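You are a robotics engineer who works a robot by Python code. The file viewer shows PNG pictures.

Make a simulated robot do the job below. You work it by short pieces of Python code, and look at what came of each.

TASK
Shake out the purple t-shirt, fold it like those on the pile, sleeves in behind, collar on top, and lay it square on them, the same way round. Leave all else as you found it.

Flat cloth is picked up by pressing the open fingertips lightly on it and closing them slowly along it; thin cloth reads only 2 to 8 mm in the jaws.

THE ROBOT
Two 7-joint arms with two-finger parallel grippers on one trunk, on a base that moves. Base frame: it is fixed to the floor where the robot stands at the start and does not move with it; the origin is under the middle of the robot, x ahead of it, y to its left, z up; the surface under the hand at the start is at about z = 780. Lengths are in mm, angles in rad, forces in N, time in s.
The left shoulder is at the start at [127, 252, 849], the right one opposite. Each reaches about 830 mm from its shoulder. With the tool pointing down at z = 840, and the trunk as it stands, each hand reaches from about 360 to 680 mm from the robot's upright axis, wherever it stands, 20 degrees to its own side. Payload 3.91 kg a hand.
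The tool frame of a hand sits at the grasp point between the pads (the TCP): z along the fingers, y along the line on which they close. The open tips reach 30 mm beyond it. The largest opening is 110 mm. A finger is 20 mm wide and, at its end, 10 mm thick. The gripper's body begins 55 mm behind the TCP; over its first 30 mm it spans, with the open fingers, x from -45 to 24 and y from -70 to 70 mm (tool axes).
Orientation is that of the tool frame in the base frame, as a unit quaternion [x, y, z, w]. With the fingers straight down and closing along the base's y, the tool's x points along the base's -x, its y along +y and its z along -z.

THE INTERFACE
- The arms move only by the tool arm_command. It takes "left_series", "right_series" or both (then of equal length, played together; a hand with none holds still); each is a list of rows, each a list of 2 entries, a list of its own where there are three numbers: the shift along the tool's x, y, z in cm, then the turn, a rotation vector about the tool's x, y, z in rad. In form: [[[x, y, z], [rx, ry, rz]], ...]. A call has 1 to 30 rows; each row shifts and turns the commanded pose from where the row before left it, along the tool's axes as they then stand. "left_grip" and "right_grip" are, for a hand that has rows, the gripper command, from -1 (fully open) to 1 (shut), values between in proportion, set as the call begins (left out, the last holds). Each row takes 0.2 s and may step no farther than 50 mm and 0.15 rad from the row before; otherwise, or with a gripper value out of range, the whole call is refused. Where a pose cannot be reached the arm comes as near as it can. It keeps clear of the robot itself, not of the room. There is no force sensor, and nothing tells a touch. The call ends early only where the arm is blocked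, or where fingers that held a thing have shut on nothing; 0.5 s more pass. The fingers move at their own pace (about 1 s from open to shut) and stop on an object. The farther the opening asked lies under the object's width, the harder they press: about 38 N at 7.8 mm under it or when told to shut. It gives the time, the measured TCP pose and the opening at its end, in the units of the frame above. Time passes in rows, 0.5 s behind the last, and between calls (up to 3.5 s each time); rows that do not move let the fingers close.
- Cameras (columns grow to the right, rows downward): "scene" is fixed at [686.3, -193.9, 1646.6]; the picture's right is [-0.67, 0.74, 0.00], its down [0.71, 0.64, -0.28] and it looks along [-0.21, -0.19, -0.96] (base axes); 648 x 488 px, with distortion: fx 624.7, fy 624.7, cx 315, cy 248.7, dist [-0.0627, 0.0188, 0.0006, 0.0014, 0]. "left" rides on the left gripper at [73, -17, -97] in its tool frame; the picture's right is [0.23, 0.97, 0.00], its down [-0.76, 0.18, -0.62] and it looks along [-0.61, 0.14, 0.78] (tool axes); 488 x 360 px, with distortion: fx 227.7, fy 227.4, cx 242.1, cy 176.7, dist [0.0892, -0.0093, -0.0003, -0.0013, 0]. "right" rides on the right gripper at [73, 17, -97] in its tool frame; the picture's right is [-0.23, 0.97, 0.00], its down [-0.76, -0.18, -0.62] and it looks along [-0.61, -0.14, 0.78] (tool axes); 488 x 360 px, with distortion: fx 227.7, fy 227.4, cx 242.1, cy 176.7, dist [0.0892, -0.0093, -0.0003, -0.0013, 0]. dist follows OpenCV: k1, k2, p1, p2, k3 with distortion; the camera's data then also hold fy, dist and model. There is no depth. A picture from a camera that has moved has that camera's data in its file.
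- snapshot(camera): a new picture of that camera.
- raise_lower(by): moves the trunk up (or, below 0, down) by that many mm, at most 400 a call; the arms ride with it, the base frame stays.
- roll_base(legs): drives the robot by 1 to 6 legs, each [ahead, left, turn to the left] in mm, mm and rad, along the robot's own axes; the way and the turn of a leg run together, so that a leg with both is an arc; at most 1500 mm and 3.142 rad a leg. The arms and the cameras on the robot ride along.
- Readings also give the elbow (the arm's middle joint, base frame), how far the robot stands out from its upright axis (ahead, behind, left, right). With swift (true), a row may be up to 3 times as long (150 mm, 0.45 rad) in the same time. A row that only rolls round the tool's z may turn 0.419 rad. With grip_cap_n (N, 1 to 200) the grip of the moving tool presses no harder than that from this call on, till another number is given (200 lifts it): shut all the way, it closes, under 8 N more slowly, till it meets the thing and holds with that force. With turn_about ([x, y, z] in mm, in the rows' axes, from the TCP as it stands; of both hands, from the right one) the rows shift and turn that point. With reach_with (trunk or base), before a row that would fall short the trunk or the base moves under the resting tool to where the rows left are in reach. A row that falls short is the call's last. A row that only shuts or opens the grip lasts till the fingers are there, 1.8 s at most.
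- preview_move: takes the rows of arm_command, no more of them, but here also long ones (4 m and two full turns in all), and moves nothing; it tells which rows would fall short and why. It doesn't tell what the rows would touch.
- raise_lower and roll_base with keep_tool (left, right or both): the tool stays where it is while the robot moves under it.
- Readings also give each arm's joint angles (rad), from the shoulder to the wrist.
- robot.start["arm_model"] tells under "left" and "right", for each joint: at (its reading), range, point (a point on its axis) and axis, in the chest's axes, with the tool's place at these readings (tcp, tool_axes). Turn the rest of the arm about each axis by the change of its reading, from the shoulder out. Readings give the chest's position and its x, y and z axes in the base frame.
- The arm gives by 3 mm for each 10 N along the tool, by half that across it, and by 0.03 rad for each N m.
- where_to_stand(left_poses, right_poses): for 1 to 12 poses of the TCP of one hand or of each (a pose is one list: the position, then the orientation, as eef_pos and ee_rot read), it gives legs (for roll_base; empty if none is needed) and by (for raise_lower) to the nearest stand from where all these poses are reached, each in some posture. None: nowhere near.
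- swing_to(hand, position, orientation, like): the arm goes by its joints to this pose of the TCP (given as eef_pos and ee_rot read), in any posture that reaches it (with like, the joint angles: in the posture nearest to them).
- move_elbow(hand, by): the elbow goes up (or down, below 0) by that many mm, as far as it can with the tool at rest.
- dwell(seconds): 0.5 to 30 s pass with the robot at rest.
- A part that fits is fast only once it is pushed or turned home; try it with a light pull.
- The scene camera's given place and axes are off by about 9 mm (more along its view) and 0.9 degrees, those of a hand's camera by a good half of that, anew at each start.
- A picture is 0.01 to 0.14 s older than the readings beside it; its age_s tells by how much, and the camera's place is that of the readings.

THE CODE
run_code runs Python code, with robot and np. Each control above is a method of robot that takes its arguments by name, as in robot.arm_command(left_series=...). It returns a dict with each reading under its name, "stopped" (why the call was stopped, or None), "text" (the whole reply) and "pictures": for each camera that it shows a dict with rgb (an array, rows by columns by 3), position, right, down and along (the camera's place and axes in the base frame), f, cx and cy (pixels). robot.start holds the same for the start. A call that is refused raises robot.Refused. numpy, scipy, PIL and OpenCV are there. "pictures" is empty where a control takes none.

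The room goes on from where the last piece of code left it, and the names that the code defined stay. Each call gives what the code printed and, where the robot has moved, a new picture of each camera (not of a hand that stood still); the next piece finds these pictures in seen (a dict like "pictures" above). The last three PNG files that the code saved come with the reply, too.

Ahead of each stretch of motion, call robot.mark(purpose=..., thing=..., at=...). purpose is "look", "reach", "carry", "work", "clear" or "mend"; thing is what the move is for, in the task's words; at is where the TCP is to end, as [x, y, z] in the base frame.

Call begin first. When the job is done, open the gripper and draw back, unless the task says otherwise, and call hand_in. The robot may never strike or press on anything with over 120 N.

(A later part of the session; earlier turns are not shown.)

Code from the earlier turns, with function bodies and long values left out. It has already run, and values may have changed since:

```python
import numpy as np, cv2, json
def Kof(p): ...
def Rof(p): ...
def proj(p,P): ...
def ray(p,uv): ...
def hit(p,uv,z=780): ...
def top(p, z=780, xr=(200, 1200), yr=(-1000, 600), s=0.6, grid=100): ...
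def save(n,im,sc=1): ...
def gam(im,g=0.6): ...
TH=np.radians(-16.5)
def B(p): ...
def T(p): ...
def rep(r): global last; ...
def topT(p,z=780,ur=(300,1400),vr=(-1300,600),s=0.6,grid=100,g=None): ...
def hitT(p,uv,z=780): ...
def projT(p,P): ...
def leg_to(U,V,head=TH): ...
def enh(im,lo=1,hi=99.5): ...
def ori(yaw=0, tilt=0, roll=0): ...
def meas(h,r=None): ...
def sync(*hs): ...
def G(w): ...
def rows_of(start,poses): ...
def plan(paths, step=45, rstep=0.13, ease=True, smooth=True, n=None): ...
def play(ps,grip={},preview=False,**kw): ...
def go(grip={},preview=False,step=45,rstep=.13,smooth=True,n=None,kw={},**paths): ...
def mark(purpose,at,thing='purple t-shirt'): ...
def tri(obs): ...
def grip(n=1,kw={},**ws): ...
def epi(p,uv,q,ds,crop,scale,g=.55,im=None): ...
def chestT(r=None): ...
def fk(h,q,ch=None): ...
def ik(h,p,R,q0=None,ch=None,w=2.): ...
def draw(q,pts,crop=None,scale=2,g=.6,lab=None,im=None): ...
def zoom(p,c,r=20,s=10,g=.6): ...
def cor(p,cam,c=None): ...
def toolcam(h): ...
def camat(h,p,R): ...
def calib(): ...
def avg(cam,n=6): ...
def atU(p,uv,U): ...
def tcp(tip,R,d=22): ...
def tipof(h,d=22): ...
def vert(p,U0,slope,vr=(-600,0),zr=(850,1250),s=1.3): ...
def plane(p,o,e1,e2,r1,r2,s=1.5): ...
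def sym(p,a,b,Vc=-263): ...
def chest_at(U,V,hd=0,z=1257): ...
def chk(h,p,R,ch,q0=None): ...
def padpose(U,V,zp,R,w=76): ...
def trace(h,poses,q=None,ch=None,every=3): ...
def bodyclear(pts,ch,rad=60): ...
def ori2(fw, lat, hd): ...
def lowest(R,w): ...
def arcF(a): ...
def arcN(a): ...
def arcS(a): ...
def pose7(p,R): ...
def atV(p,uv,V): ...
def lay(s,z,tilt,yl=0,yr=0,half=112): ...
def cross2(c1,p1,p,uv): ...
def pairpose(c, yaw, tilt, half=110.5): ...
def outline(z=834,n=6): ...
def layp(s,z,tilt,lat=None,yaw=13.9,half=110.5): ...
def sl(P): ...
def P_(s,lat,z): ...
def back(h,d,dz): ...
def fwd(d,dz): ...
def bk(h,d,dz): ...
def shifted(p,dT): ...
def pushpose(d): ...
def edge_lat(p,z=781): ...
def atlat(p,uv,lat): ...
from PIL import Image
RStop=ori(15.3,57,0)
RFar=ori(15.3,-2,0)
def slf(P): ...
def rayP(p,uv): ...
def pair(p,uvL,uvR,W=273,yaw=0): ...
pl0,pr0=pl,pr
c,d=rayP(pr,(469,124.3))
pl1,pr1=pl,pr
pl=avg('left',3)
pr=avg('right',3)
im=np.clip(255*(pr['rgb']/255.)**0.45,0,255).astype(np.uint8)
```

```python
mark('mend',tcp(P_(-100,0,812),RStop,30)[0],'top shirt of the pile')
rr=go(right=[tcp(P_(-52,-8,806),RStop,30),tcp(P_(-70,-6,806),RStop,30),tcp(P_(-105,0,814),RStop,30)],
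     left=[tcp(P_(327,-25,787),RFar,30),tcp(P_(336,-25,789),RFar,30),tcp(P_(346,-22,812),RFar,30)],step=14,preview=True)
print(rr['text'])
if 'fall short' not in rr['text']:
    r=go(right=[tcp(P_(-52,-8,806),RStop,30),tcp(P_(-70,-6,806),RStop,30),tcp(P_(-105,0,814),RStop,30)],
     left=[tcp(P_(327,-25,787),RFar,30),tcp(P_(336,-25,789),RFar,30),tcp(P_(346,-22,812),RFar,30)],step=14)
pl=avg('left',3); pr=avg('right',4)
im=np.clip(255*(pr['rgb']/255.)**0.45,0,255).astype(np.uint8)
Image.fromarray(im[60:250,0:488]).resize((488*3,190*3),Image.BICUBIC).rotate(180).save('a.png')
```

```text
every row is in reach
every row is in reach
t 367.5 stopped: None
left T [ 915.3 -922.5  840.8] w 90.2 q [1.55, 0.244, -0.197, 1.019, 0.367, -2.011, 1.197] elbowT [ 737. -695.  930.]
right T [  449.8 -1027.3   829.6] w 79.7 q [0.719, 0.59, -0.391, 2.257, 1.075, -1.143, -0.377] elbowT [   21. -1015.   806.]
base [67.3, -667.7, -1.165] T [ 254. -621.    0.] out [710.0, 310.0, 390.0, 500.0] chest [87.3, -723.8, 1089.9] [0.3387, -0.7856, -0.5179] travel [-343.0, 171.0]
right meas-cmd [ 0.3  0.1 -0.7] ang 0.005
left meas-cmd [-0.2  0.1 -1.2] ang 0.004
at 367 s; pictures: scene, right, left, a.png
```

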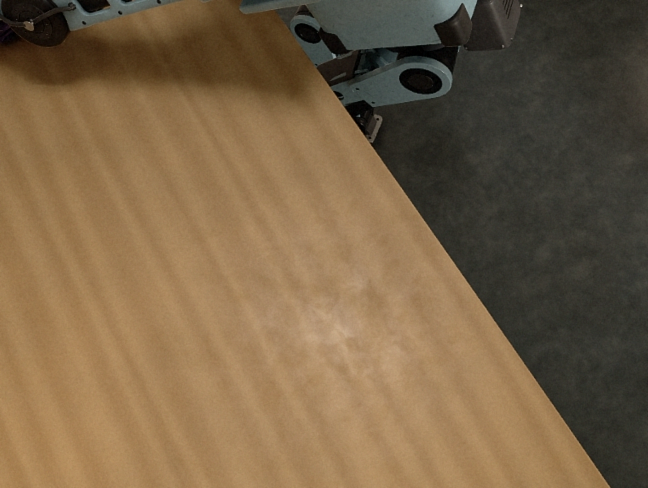

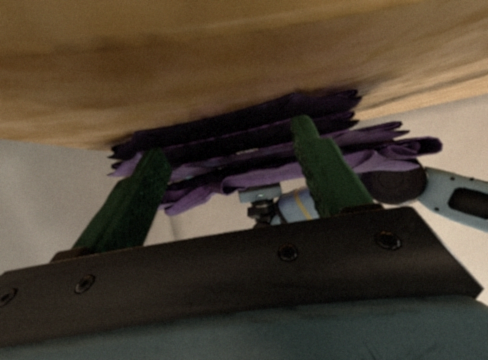

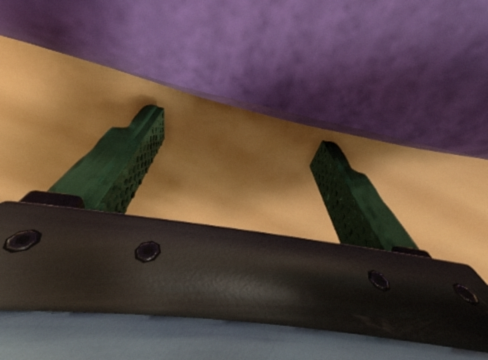

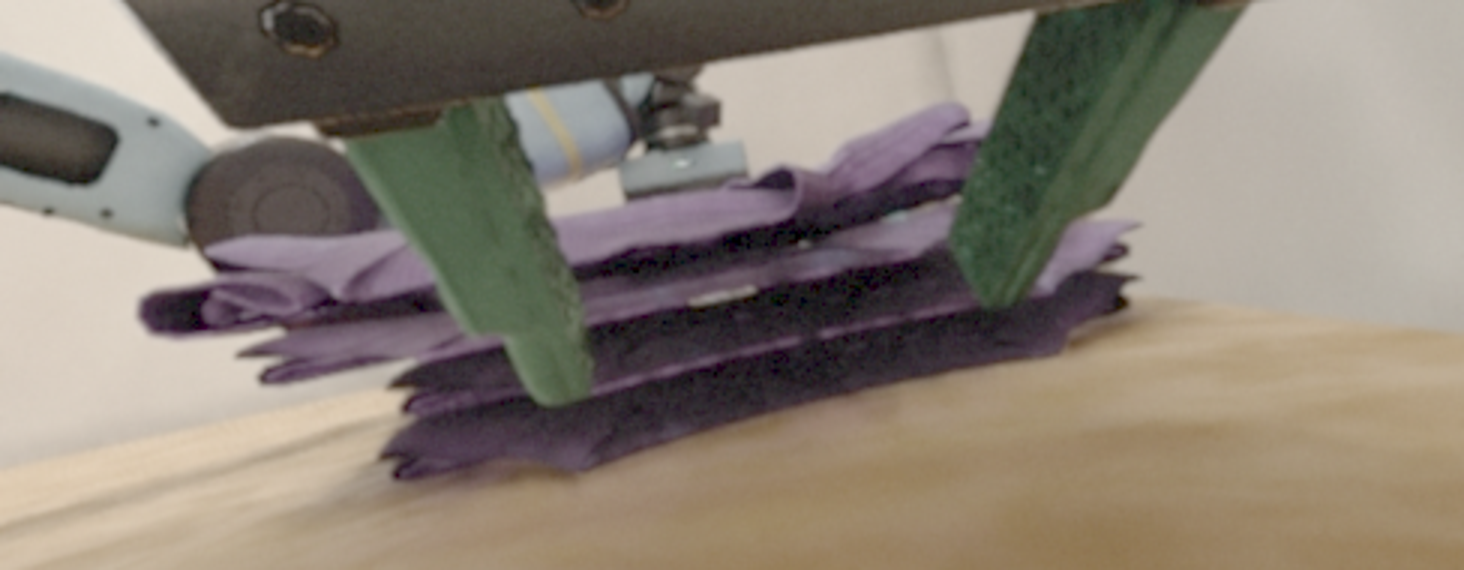

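```python
for nm,a,b in [('second',(358,122),(107,175)),('bottom',(362,97.3),(107.3,157))]:
    for W in (273,285):
        print(nm,W,pair(pr,a,b,W=W,yaw=0))
for nm,uv in [('top L',(409.7,132)),('mine hem L',(442,145)),('mine sh L',(419.7,166)),('mine sh R',(166,213))]:
    c,d=rayP(pr,uv)
    print(nm,[tuple(np.round(c+d*(s_-c[0])/d[0]).astype(int).tolist()) for s_ in (-30,-15,0,15)])
print('tri bottom L', tri([(pr1,(401,80.3)),(pr,(362,97.3))]), 'R', tri([(pr1,(74,159)),(pr,(107.3,157))]))
for zc in (1203,1257):
    ch=chest_at(254,-621,-50,zc)
    for nm,P,R_ in [('side0',P_(140,190,795),ori(15.3-90,0,0)),('side0b',P_(140,130,795),ori(15.3-90,0,0)),('side10',P_(140,190,795),ori(15.3-90,10,0)),
                    ('look',P_(140,130,1020),ori(15.3-90,0,0)),('look2',P_(140,130,1000),ori(15.3-90,10,0)),('look3',P_(140,100,1050),ori(15.3-90,15,0))]:
        p_,R_=tcp(P,R_,30)
        try: print(zc,nm,chk('left',p_,R_,ch))
        except Exception as e: print(e)
```

```text
second 273 (array([ -7., 115., 810.]), array([  -7., -158.,  811.]))
second 285 (array([  4., 118., 810.]), array([   4., -167.,  810.]))
bottom 273 (array([ -8., 121., 788.]), array([  -8., -152.,  791.]))
bottom 285 (array([  3., 125., 787.]), array([   3., -160.,  790.]))
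top L [(-30, 144, 829), (-15, 152, 830), (0, 160, 830), (15, 168, 830)]
mine hem L [(-30, 165, 845), (-15, 175, 846), (0, 184, 848), (15, 193, 849)]
mine sh L [(-30, 148, 859), (-15, 156, 862), (0, 164, 864), (15, 172, 867)]
mine sh R [(-30, -89, 862), (-15, -97, 864), (0, -105, 867), (15, -113, 870)]
tri bottom L (array([ 530.0920908 , -882.8383339 ,  789.18333346]), [array([0. , 0.1]), array([-0. , -0.1])]) R (array([  591.67423733, -1135.73001153,   793.53046599]), [array([-0.1, -0.4]), array([0.1, 0.3])])
left [ 660. -773.  825.] [ 0.71  0.62 -0.7   2.04  0.76 -1.87  0.44] err 0.0 0.0 elbow [ 690. -474.  944.] wrist [ 660. -773. 1015.]
1203 side0 [ 0.71118455  0.61649673 -0.69623397  2.04048904  0.75627825 -1.87294071
  0.43660053]
left [ 676. -831.  825.] [ 0.83  0.48 -0.71  1.83  0.72 -1.88  0.36] err 0.0 0.0 elbow [ 685. -531.  943.] wrist [ 676. -831. 1015.]
1203 side0b [ 0.83356585  0.47999103 -0.71383881  1.83083351  0.71716271 -1.87974746
  0.3637476 ]
left [ 659. -768.  825.] [ 0.63  0.72 -0.7   2.15  0.7  -1.67  0.47] err 0.0 0.0 elbow [ 695. -436.  954.] wrist [ 650. -736. 1012.]
1203 side10 [ 0.63488049  0.71902913 -0.70062545  2.15403186  0.69693491 -1.6742485
  0.47151559]
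left [ 676. -831. 1050.] [ 1.54  0.68 -1.    1.98  1.45 -1.99  0.77] err 0.0 0.0 elbow [ 786. -569. 1119.] wrist [ 676. -831. 1240.]
1203 look [ 1.54475812  0.67851336 -1.00422238  1.98373869  1.45020963 -1.98713
  0.77233794]
left [ 674. -826. 1030.] [ 1.3   0.68 -0.79  2.13  1.22 -1.99  0.72] err 0.0 0.0 elbow [ 772. -548. 1063.] wrist [ 666. -794. 1217.]
1203 look2 [ 1.3023505   0.67657385 -0.79033096  2.13287223  1.21873931 -1.98713
  0.7227225 ]
left [ 682. -852. 1079.] [ 1.43  0.63 -0.78  2.07  1.24 -1.99  0.72] err 0.0 0.0 elbow [ 777. -572. 1091.] wrist [ 669. -805. 1262.]
1203 look3 [ 1.42690137  0.63334963 -0.77855248  2.07186159  1.2422759  -1.98713
  0.71764848]
left [ 660. -773.  825.] [ 0.57  0.58 -0.78  1.82  0.71 -1.7   0.36] err 0.0 0.0 elbow [ 668. -465.  998.] wrist [ 660. -773. 1015.]
1257 side0 [ 0.57426803  0.58176978 -0.77531048  1.81929229  0.70562695 -1.69995966
  0.35540708]
left [ 676. -831.  825.] [ 0.69  0.43 -0.77  1.6   0.67 -1.71  0.27] err 0.0 0.0 elbow [ 659. -523.  997.] wrist [ 676. -831. 1015.]
1257 side0b [ 0.68768977  0.43397415 -0.76761213  1.59702782  0.66697219 -1.70534903
  0.27219252]
left [ 659. -768.  825.] [ 0.51  0.68 -0.8   1.94  0.66 -1.5   0.41] err 0.0 0.0 elbow [ 674. -428. 1007.] wrist [ 650. -736. 1012.]
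1257 side10 [ 0.50984938  0.68483925 -0.7977182   1.93524768  0.65811664 -1.49960961
  0.4108953 ]
left [ 676. -831. 1050.] [ 1.2   0.61 -0.92  1.87  1.23 -1.99  0.62] err 0.0 0.0 elbow [ 748. -554. 1125.] wrist [ 676. -831. 1240.]
1257 look [ 1.19824625  0.60599915 -0.92092674  1.87375291  1.22790018 -1.98713
  0.62160155]
left [ 674. -826. 1030.] [ 0.94  0.57 -0.68  2.02  0.97 -1.99  0.52] err 0.0 0.0 elbow [ 720. -531. 1064.] wrist [ 666. -794. 1217.]
1257 look2 [ 0.93830263  0.56672408 -0.68058993  2.01562472  0.96519439 -1.98713
  0.5201811 ]
left [ 682. -852. 1079.] [ 1.06  0.53 -0.67  1.98  0.99 -1.99  0.53] err 0.0 0.0 elbow [ 729. -556. 1089.] wrist [ 669. -805. 1262.]
1257 look3 [ 1.0596689   0.53467255 -0.67375332  1.97966438  0.99481145 -1.98713
  0.53068707]
at 367 s; pictures: none, as the robot has not moved
```

```python
RL10=ori(15.3-90,10,0)
mark('mend',tcp(P_(140,150,1040),RL10,30)[0],'top shirt of the pile')
r=robot.raise_lower(by=160,keep_tool='right'); print(r['stopped']); sync()
print(sl(tipof('left',30)), sl(tipof('right',30)), r['chest position'] if 'chest position' in r else '')
path=[tcp(P_(270,40,1020),ori(15.3-35,8,0),30),tcp(P_(140,150,1040),RL10,30)]
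rr=go(left=path,preview=True); print(rr['text'])
if r['stopped'] is None and 'fall short' not in rr['text']:
    r=go(left=path)
pl=avg('left',4)
Image.fromarray(np.clip(255*(pl['rgb']/255.)**0.8,0,255).astype(np.uint8)).resize((976,720),Image.LANCZOS).save('l.png')
```

```text
None
(346, -22, 811) (-105, 0, 813) [61.8, -664.8, 1254.2]
every row is in reach
every row is in reach
t 374.6 stopped: None
left T [ 664.5 -800.1 1243.5] w 90.2 q [1.99, 0.845, -1.292, 2.018, 1.765, -1.773, 0.782] elbowT [ 780. -505. 1318.]
right T [  449.5 -1026.8   829.4] w 79.7 q [0.372, 0.497, -0.572, 1.662, 1.241, -0.801, -0.897] elbowT [  11. -954.  961.]
base [67.3, -667.7, -1.165] T [ 254. -621.    0.] out [490.0, 280.0, 550.0, 470.0] chest [62.0, -665.0, 1253.9] [0.3901, -0.9048, -0.1707] travel [-503.0, 11.0]
left meas-cmd [ -4.6   6.2 174. ] ang 0.042
at 375 s; pictures: scene, left, l.png
```

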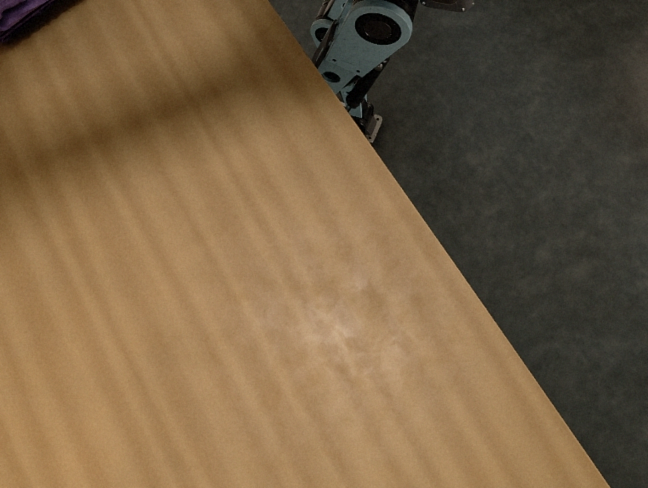

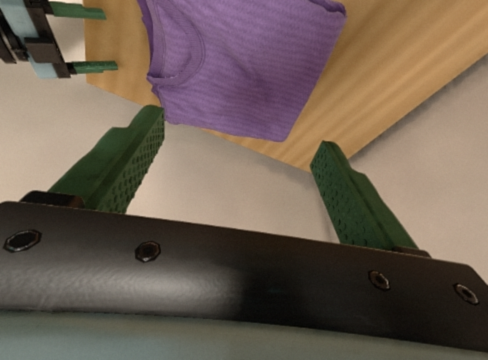

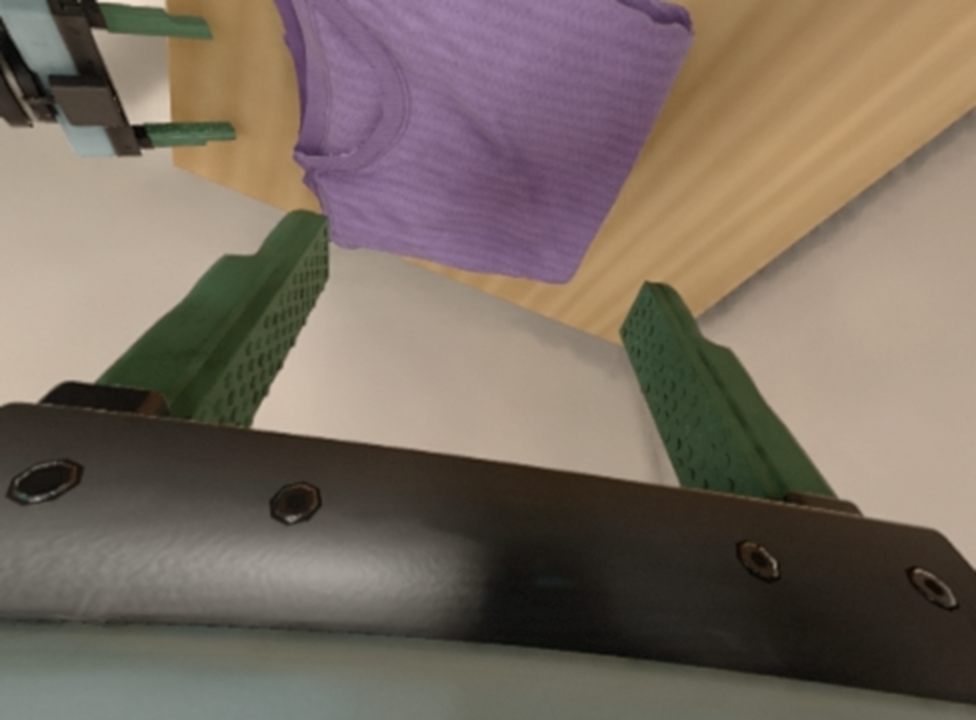

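```python
sync()
print(sl(tipof('left',30)), sl(tipof('right',30)))
import cv2
def topP(p,z,sr=(-120,420),lr=(-260,280),s=1.6,g=0.75):
    ss=np.arange(sr[1],sr[0],-1/s); ll=np.arange(lr[1],lr[0],-1/s)
    S_,L_=np.meshgrid(ss,ll,indexing='ij')
    o=P_(0,0,z); a=P_(1,0,z)-o; l=P_(0,1,z)-o
    pts=o+S_[...,None]*a+L_[...,None]*l
    c=np.array(p['position'],float)
    ct,st=np.cos(TH),np.sin(TH)
    Bp=np.stack([ct*pts[...,0]-st*pts[...,1],st*pts[...,0]+ct*pts[...,1],pts[...,2]],-1)-c
    Z=Bp@np.array(p['along']); x=(Bp@np.array(p['right']))/Z; y=(Bp@np.array(p['down']))/Z
    k1,k2,p1,p2,k3=p['dist']; r2=x*x+y*y; f=1+k1*r2+k2*r2*r2
    u=p['f']*(x*f+2*p1*x*y+p2*(r2+2*x*x))+p['cx']; v=p.get('fy',p['f'])*(y*f+p1*(r2+2*y*y)+2*p2*x*y)+p['cy']
    u[(Z<=0)|(r2>4)]=-10
    im=cv2.remap(p['rgb'].astype(np.float32),u.astype(np.float32),v.astype(np.float32),cv2.INTER_CUBIC)
    im=(255*np.clip(im/255,0,1)**g).astype(np.uint8).copy()
    for sv in range(-100,401,50):
        yy=int((sr[1]-sv)*s); cv2.line(im,(0,yy),(12,yy),(255,255,0),1); cv2.putText(im,str(sv),(14,yy+4),0,0.4,(255,255,0),1)
    for lv in range(-250,251,50):
        xx=int((lr[1]-lv)*s); cv2.line(im,(xx,0),(xx,12),(255,255,0),1); cv2.putText(im,str(lv),(xx-12,24),0,0.4,(255,255,0),1)
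    def px(sv,lv): return (int((lr[1]-lv)*s),int((sr[1]-sv)*s))
    cv2.rectangle(im,px(313,130),px(-40,-143),(0,255,0),1)
    return im
print(np.round(B(P_(0,0,0))), np.round(T(B(P_(0,0,0)))))
Image.fromarray(topP(pl,865)).save('a.png')
ps=avg('scene',5)
im=np.clip(255*(ps['rgb']/255.)**0.5,0,255).astype(np.uint8)
Image.fromarray(im[0:70,0:100]).resize((1000,700),Image.BICUBIC).save('b.png')
print(np.round(slf(T(np.array(pl['position'])))))
```

```text
(138, 156, 1214) (-105, 0, 813)
[  269. -1115.     0.] [ 575. -993.    0.]
[ 120.  248. 1321.]
at 375 s; pictures: a.png, b.png
```

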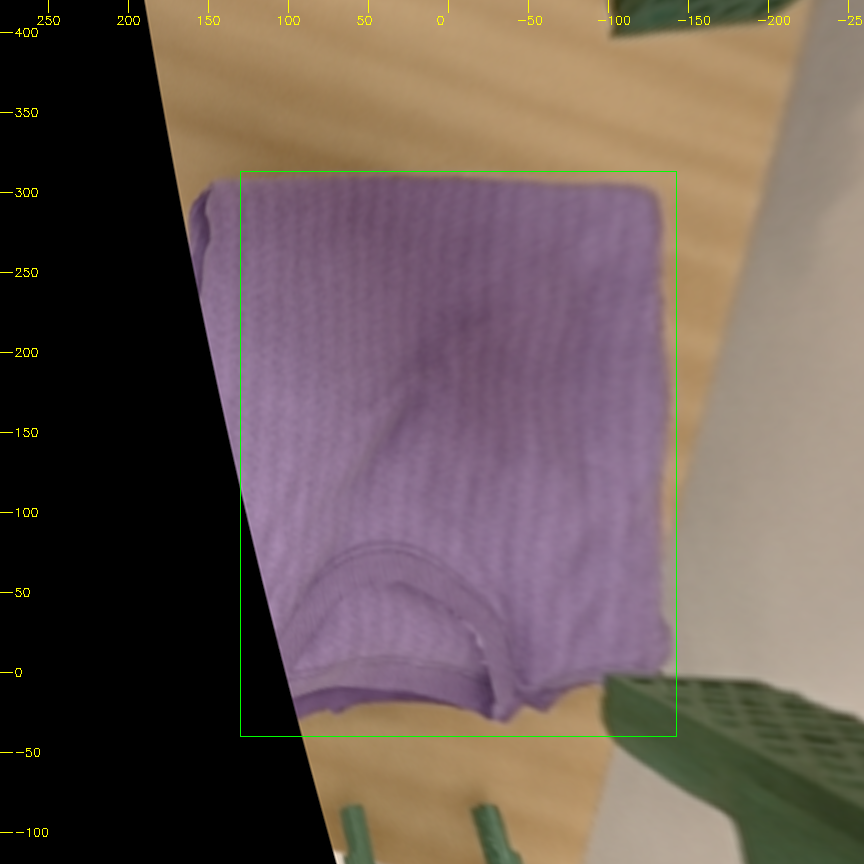

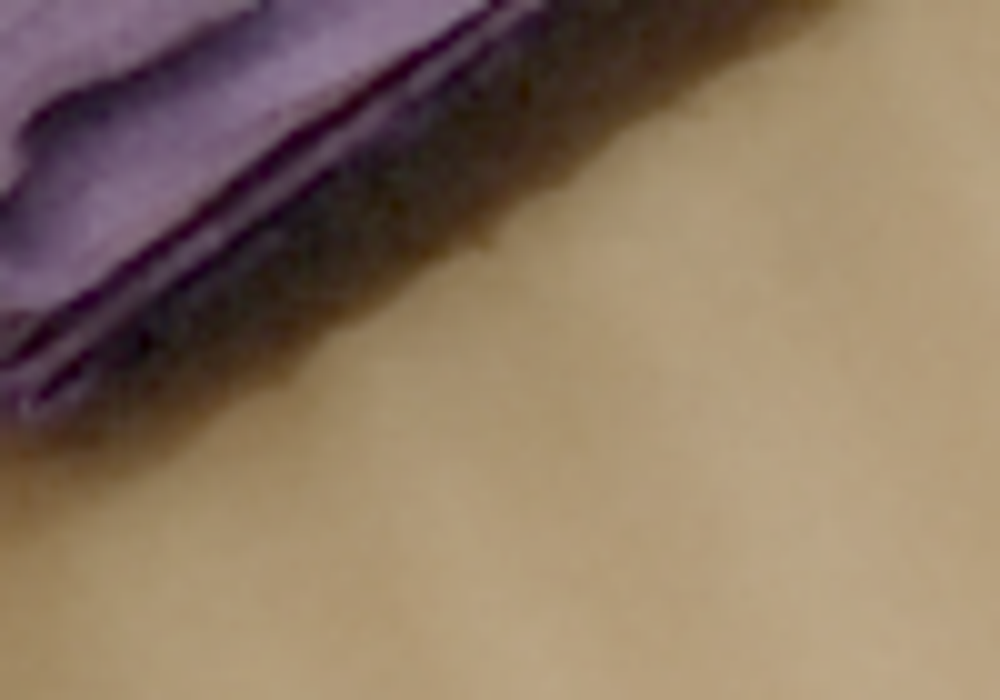

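```python
RL0=ori(15.3-90,0,0)
mark('mend',tcp(P_(138,204,803),RL0,30)[0],'top shirt of the pile')
path=[tcp(P_(138,204,950),ori(15.3-90,3,0),30),tcp(P_(138,206,895),RL0,30)]
rr=go(left=path,preview=True); print(rr['text'])
if 'fall short' not in rr['text']:
    r=go(left=path)
pl=avg('left',4); pr2=avg('right',4)
Image.fromarray(np.clip(255*(pl['rgb']/255.)**0.7,0,255).astype(np.uint8)).resize((976,720),Image.LANCZOS).save('l.png')
Image.fromarray(topP(pl,848)).save('a.png')
```

```text
every row is in reach
every row is in reach
t 377.0 stopped: None
left T [ 652.6 -757.9  924.6] w 90.2 q [1.44, 0.908, -1.653, 2.094, 1.248, -1.391, 0.792] elbowT [ 781. -485. 1179.]
right T [  449.5 -1027.    829.6] w 79.7 q [0.374, 0.499, -0.571, 1.665, 1.239, -0.803, -0.894] elbowT [  11. -954.  961.]
base [67.2, -667.7, -1.165] T [ 254. -621.    0.] out [490.0, 280.0, 560.0, 470.0] chest [62.1, -665.6, 1253.5] [0.3899, -0.9045, -0.1729] travel [-503.0, 11.0]
left meas-cmd [-1.1  0.  -0.4] ang 0.008
at 377 s; pictures: scene, left, l.png, a.png
```

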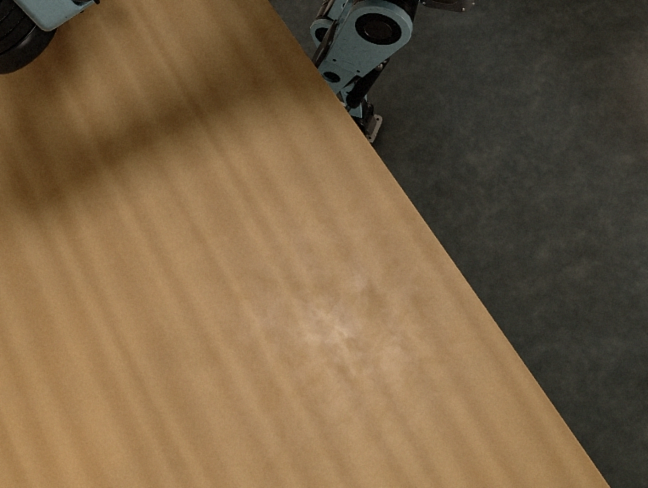

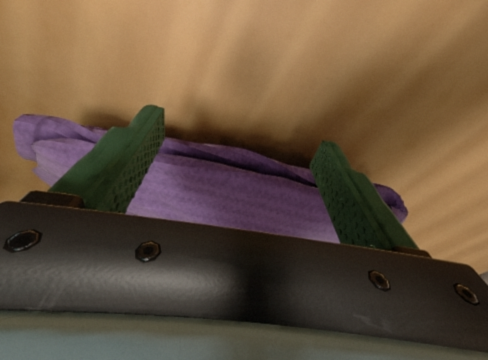

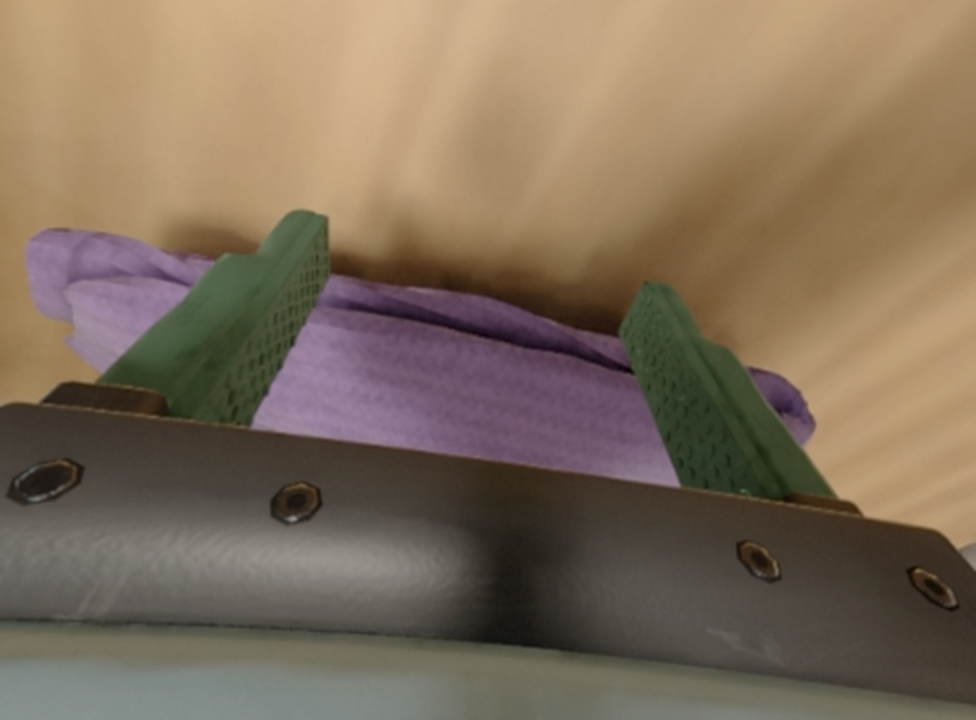

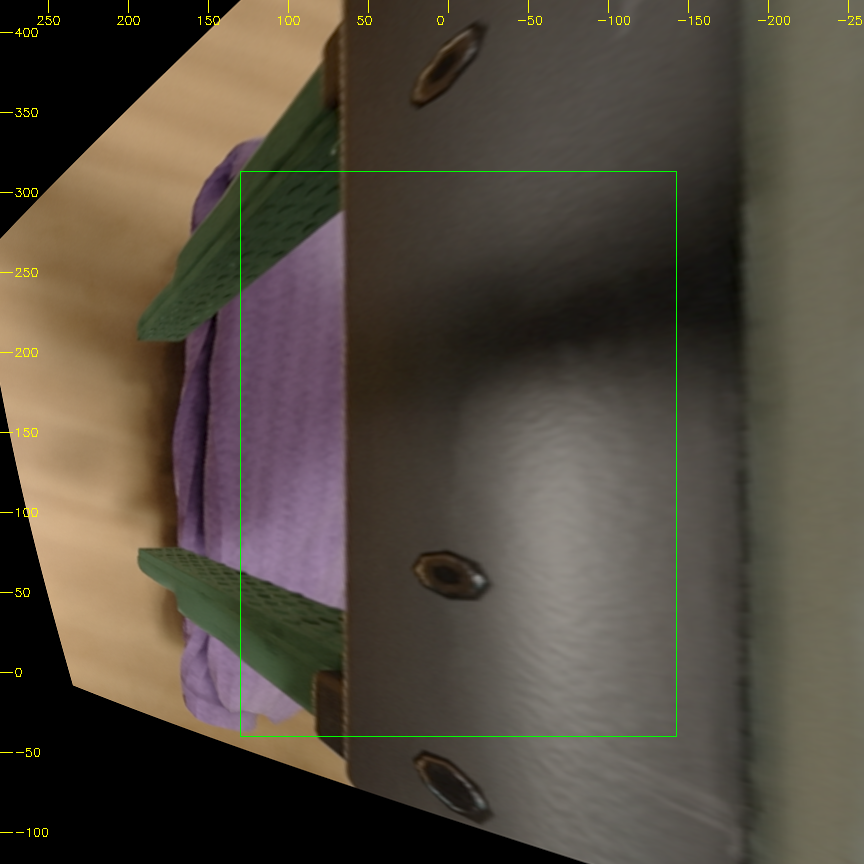

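```python
mark('mend',tcp(P_(138,150,804),RL0,30)[0],'top shirt of the pile')
path=[tcp(P_(138,200,830),RL0,30),tcp(P_(138,188,805),RL0,30),tcp(P_(138,172,804),RL0,30),tcp(P_(138,150,804),RL0,30)]
rr=go(left=path,step=12,preview=True); print(rr['text'])
if 'fall short' not in rr['text']:
    r=go(left=path,step=12)
pl=avg('left',4); pr3=avg('right',4)
ims=[np.clip(255*(p['rgb']/255.)**0.45,0,255).astype(np.uint8)[70:230,60:488][::-1,::-1] for p in (pr2,pr3)]
Image.fromarray(np.vstack(ims)).resize((428*3,320*3),Image.BICUBIC).save('a.png')
```

```text
every row is in reach
every row is in reach
t 379.6 stopped: None
left T [ 666.5 -811.1  834.2] w 90.2 q [1.309, 0.705, -1.693, 1.737, 1.169, -1.246, 0.686] elbowT [ 760. -538. 1134.]
right T [  449.5 -1026.7   829.6] w 79.7 q [0.372, 0.497, -0.572, 1.658, 1.243, -0.801, -0.899] elbowT [  11. -954.  962.]
base [67.3, -667.7, -1.165] T [ 254. -621.    0.] out [490.0, 280.0, 520.0, 470.0] chest [61.7, -664.3, 1254.3] [0.3903, -0.9053, -0.1678] travel [-503.0, 11.0]
left meas-cmd [-2.   0.8  0.2] ang 0.006
at 380 s; pictures: scene, left, a.png
```

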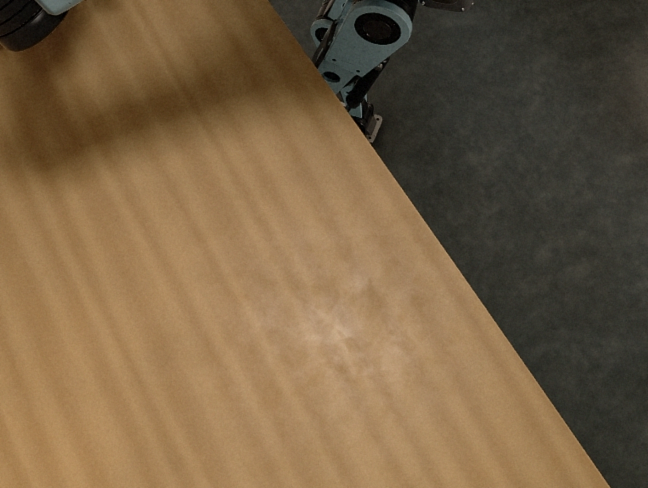

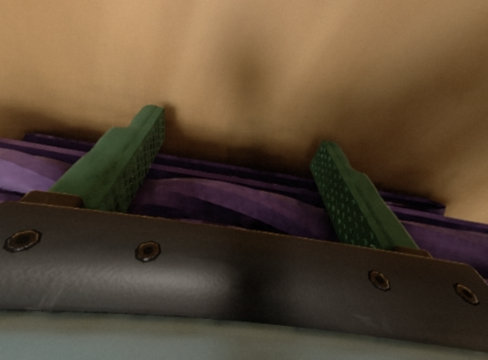

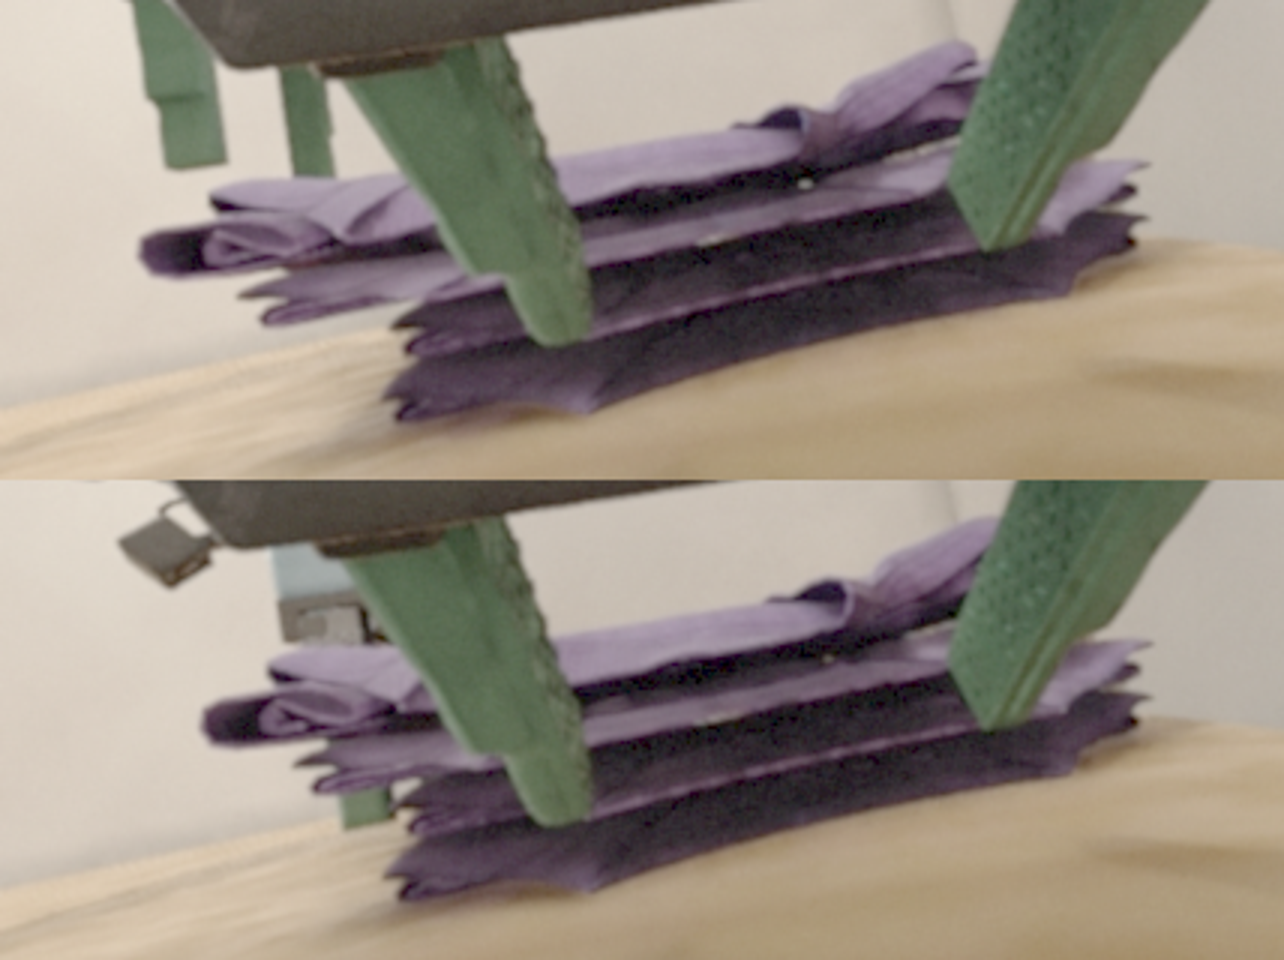

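```python
mark('mend',tcp(P_(138,128,804),RL0,30)[0],'top shirt of the pile')
r=go(left=[tcp(P_(138,127.5,804),RL0,30)],step=9)
pl=avg('left',4); pr4=avg('right',4)
ims=[np.clip(255*(p['rgb']/255.)**0.45,0,255).astype(np.uint8)[70:230,60:488][::-1,::-1] for p in (pr3,pr4)]
Image.fromarray(np.vstack(ims)).resize((428*3,320*3),Image.BICUBIC).save('a.png')
Image.fromarray(np.clip(255*(pl['rgb']/255.)**0.55,0,255).astype(np.uint8)[80:270]).resize((488*3,190*3),Image.LANCZOS).rotate(180).save('l.png')
```

```text
t 380.8 stopped: None
left T [ 672.7 -833.5  834.7] w 90.2 q [1.337, 0.649, -1.698, 1.651, 1.204, -1.237, 0.653] elbowT [ 757. -558. 1135.]
right T [  449.5 -1026.8   829.6] w 79.7 q [0.372, 0.497, -0.572, 1.662, 1.241, -0.801, -0.897] elbowT [  10. -954.  961.]
base [67.3, -667.7, -1.165] T [ 254. -621.    0.] out [490.0, 280.0, 500.0, 470.0] chest [61.9, -664.8, 1253.8] [0.3901, -0.9049, -0.1702] travel [-503.0, 11.0]
left meas-cmd [-1.7  0.1  0.7] ang 0.005
at 381 s; pictures: scene, left, a.png, l.png
```

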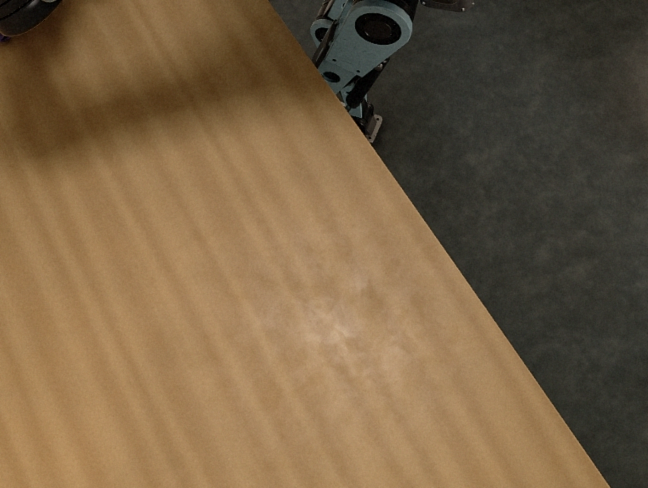

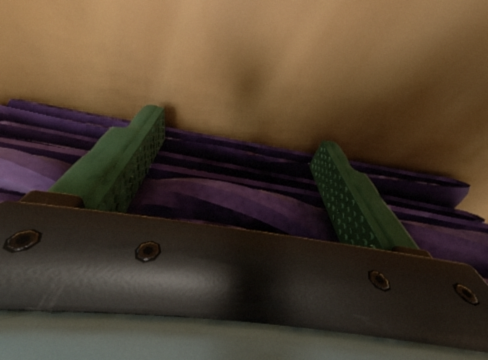

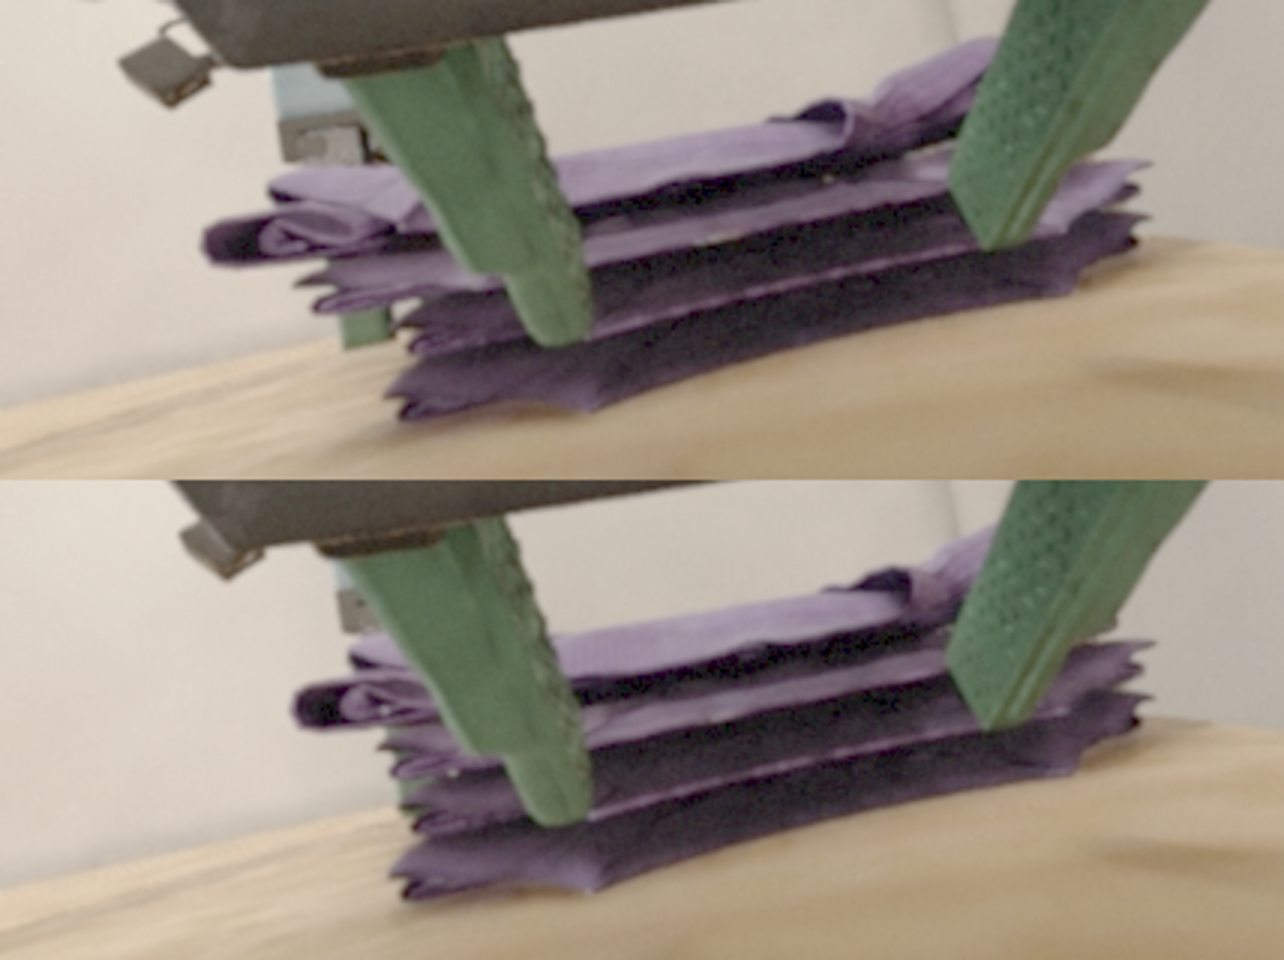

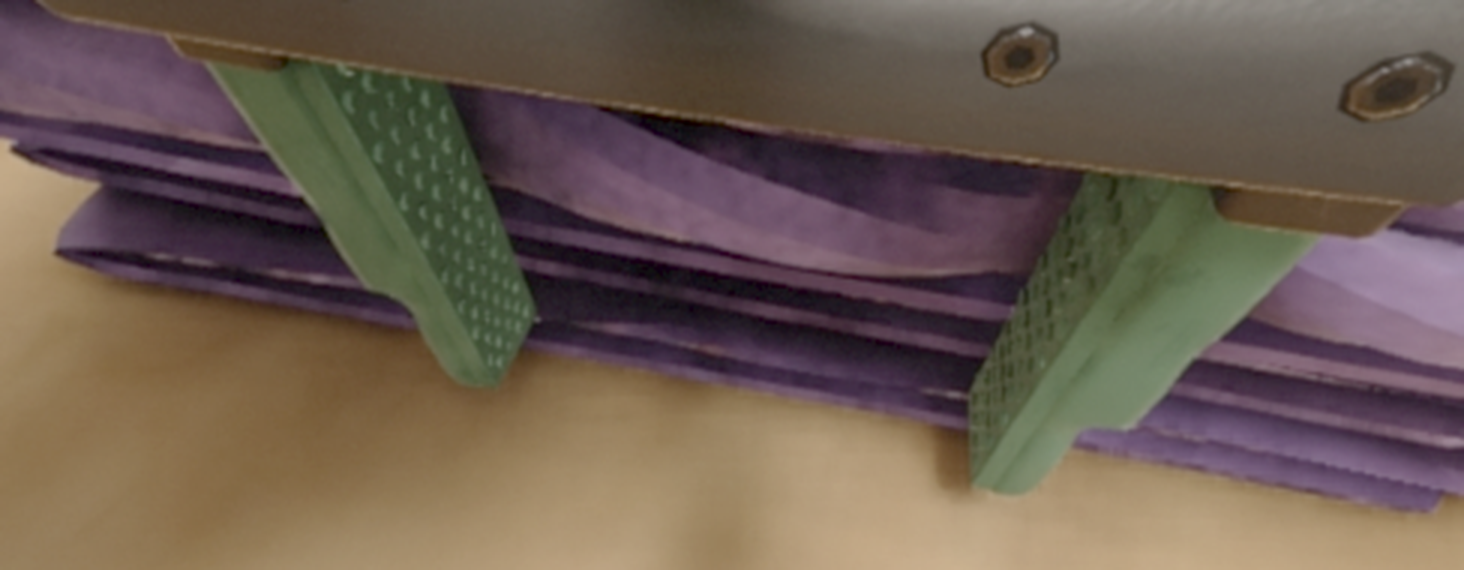

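```python
RL2=ori(15.3-90,3,0)
mark('clear',tcp(P_(135,165,1190),RL2,30)[0],'purple t-shirt')
pathL=[tcp(P_(138,160,806),RL0,30),tcp(P_(138,190,850),RL0,30),tcp(P_(137,190,1000),RL0,30),tcp(P_(135,165,1190),RL2,30)]
pathR=[tcp(P_(-115,0,820),RStop,30),tcp(P_(-135,2,840),RStop,30),tcp(P_(-165,8,880),RStop,30),tcp(P_(-195,15,920),RStop,30)]
rr=go(left=pathL,right=pathR,grip={'left':110,'right':110},step=36,preview=True); print(rr['text'])
```

```text
every row is in reach
every row is in reach
at 381 s; pictures: scene
```

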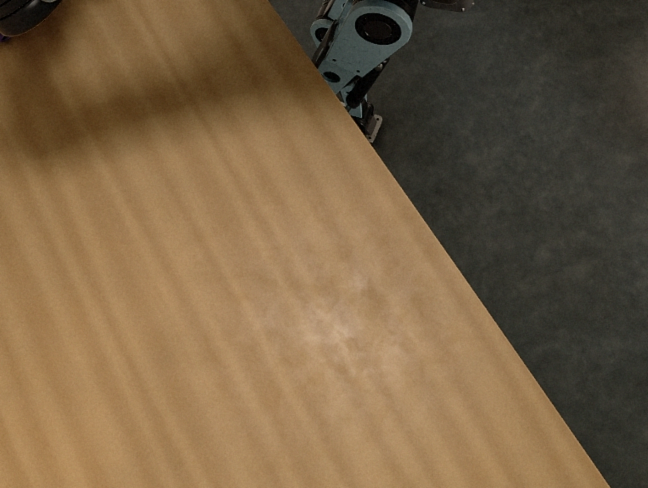

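```python
r=go(left=pathL,right=pathR,step=36)
pl=avg('left',5); pr=avg('right',5); ps=avg('scene',5)
Image.fromarray(topP(pl,865)).save('a.png')
im=np.clip(255*(pr['rgb']/255.)**0.55,0,255).astype(np.uint8)
Image.fromarray(im[0:230,60:460]).resize((400*3,230*3),Image.BICUBIC).rotate(180).save('r.png')
im=np.clip(255*(ps['rgb']/255.)**0.5,0,255).astype(np.uint8)
Image.fromarray(im[0:70,0:100]).resize((1000,700),Image.BICUBIC).save('b.png')
```

```text
t 384.0 stopped: None
left T [ 661.  -797.8 1219.9] w 90.2 q [1.981, 0.805, -1.374, 1.955, 1.841, -1.81, 0.771] elbowT [ 779. -519. 1318.]
right T [  358.8 -1037.2   936.5] w 79.7 q [0.234, 0.813, -0.377, 2.063, 1.375, -0.888, -0.716] elbowT [ -85. -980. 1017.]
base [67.2, -667.7, -1.165] T [ 254. -621.    0.] out [440.0, 280.0, 540.0, 560.0] chest [61.7, -664.2, 1254.6] [0.3904, -0.9055, -0.1663] travel [-503.0, 11.0]
left meas-cmd [-0.2 -1.1 -0.1] ang 0.003
right meas-cmd [ 0.1 -0.6  0.2] ang 0.009
at 384 s; pictures: scene, right, left, a.png, r.png, b.png
```

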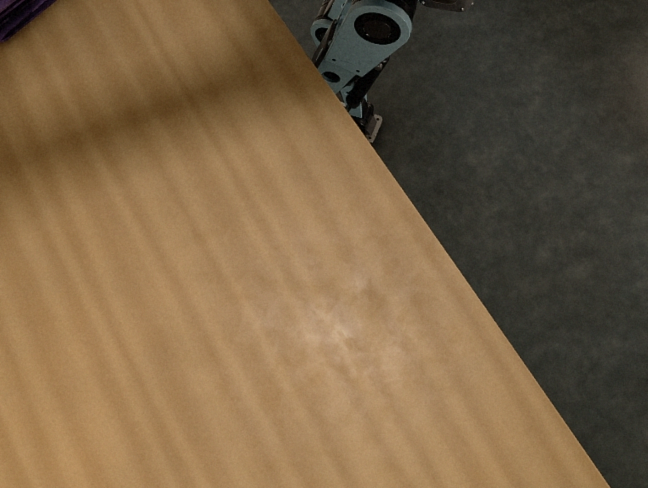

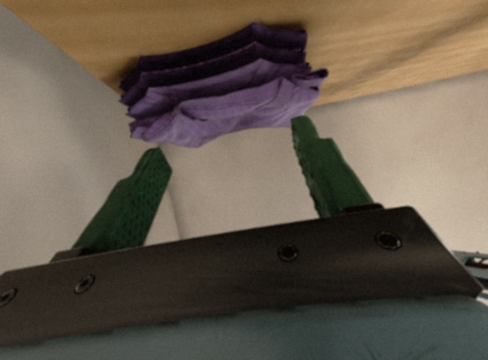

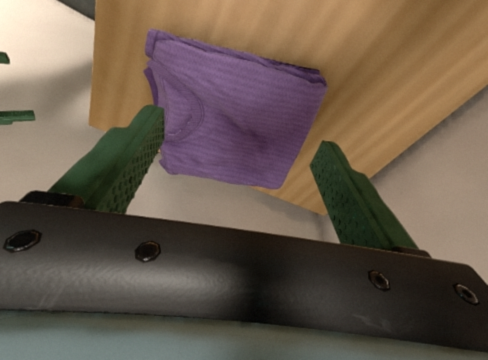

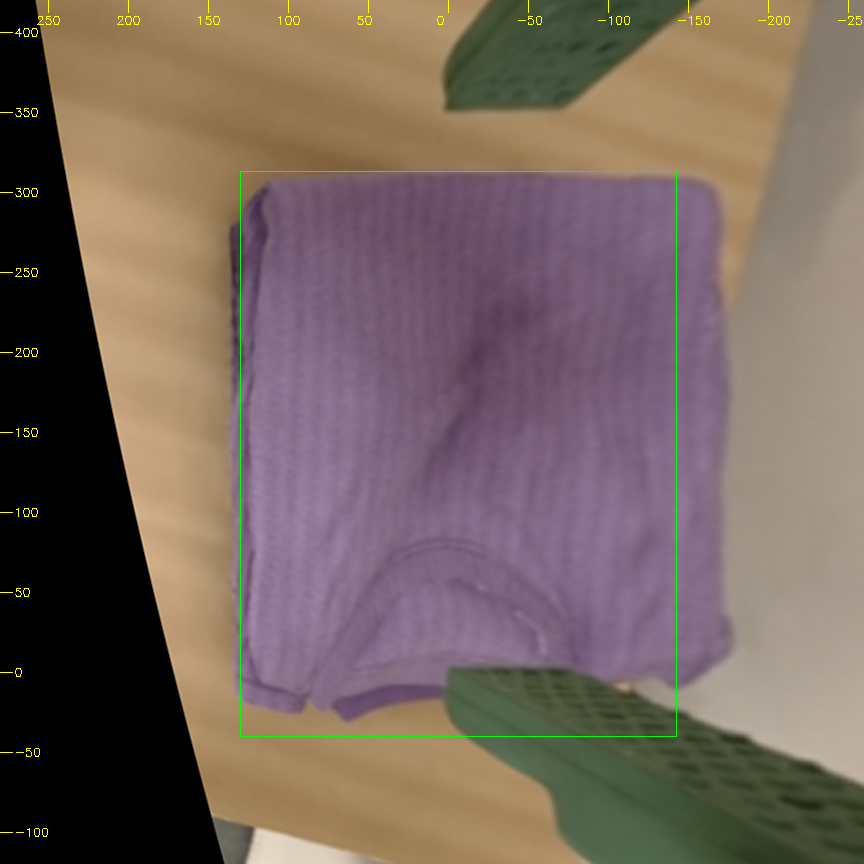

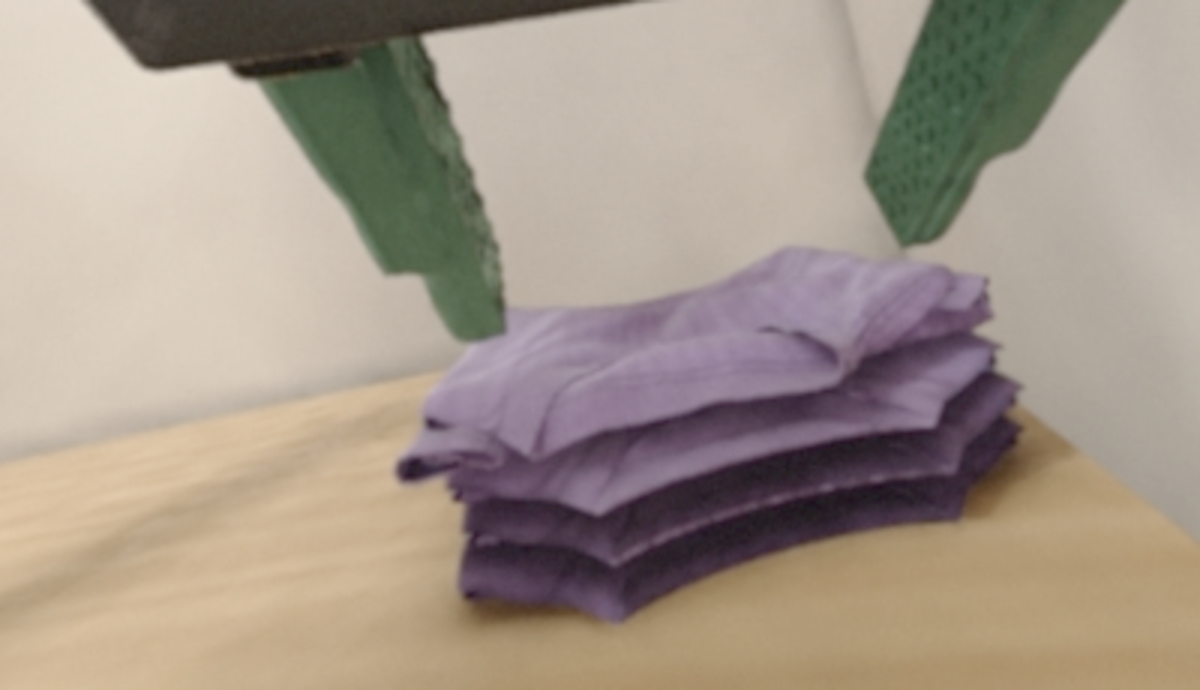

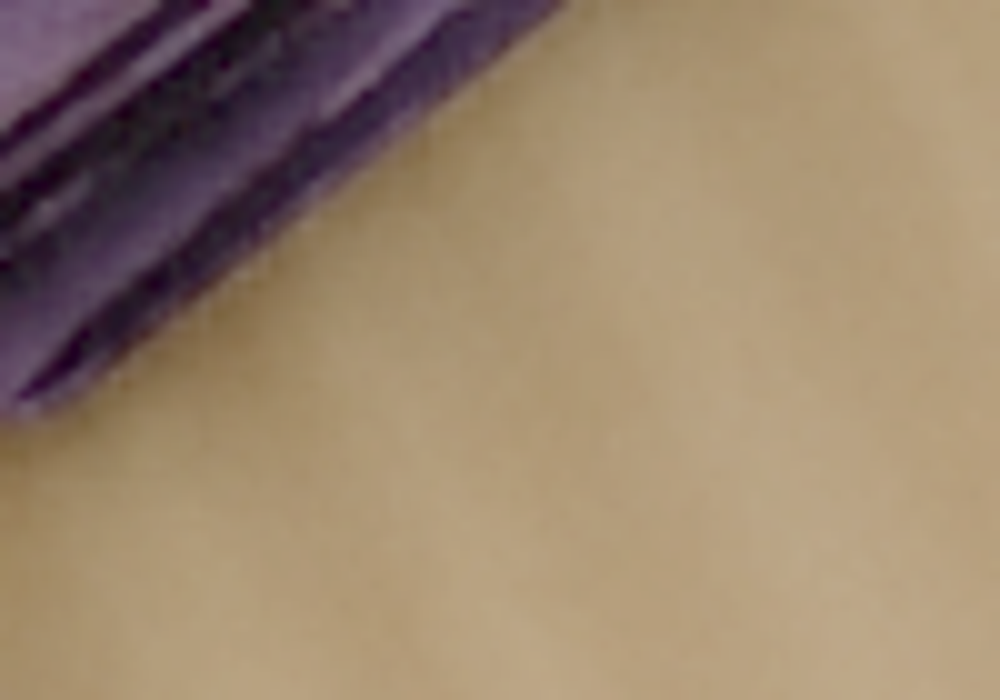

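```python
p0=robot.start['pictures']['scene']
def crop(p):
    im=np.clip(255*(np.asarray(p['rgb'],float)/255.)**0.5,0,255).astype(np.uint8)
    return np.array(Image.fromarray(im[0:60,0:90]).resize((720,480),Image.BICUBIC))
Image.fromarray(np.hstack([crop(p0),crop(ps)])).save('a.png')
Image.fromarray(np.hstack([np.asarray(p0['rgb']).astype(np.uint8),np.clip(ps['rgb'],0,255).astype(np.uint8)])).save('b.png')
print('bottom far-left corner now', np.round(slf(hitT(ps,(2,41),786))))
for nm,uv,z in [('bottom neck L',(460-622/3,230-620/3),776),('bottom neck R',(460-962/3,230-518/3),776),('second neck L',(460-615/3,230-563/3),795),('second neck R',(460-955/3,230-472/3),795),('top neck L',(460-600/3,230-515/3),814),('top neck R',(460-938/3,230-428/3),814)]:
    print(nm,np.round(slf(hitT(pr,uv,z))))
```

```text
bottom far-left corner now [307. 118. 786.]
bottom neck L [-46.  49. 776.]
bottom neck R [ -39. -100.  776.]
second neck L [-42.  48. 795.]
second neck R [ -41. -102.  795.]
top neck L [-42.  51. 814.]
top neck R [-41. -99. 814.]
at 384 s; pictures: a.png, b.png
```

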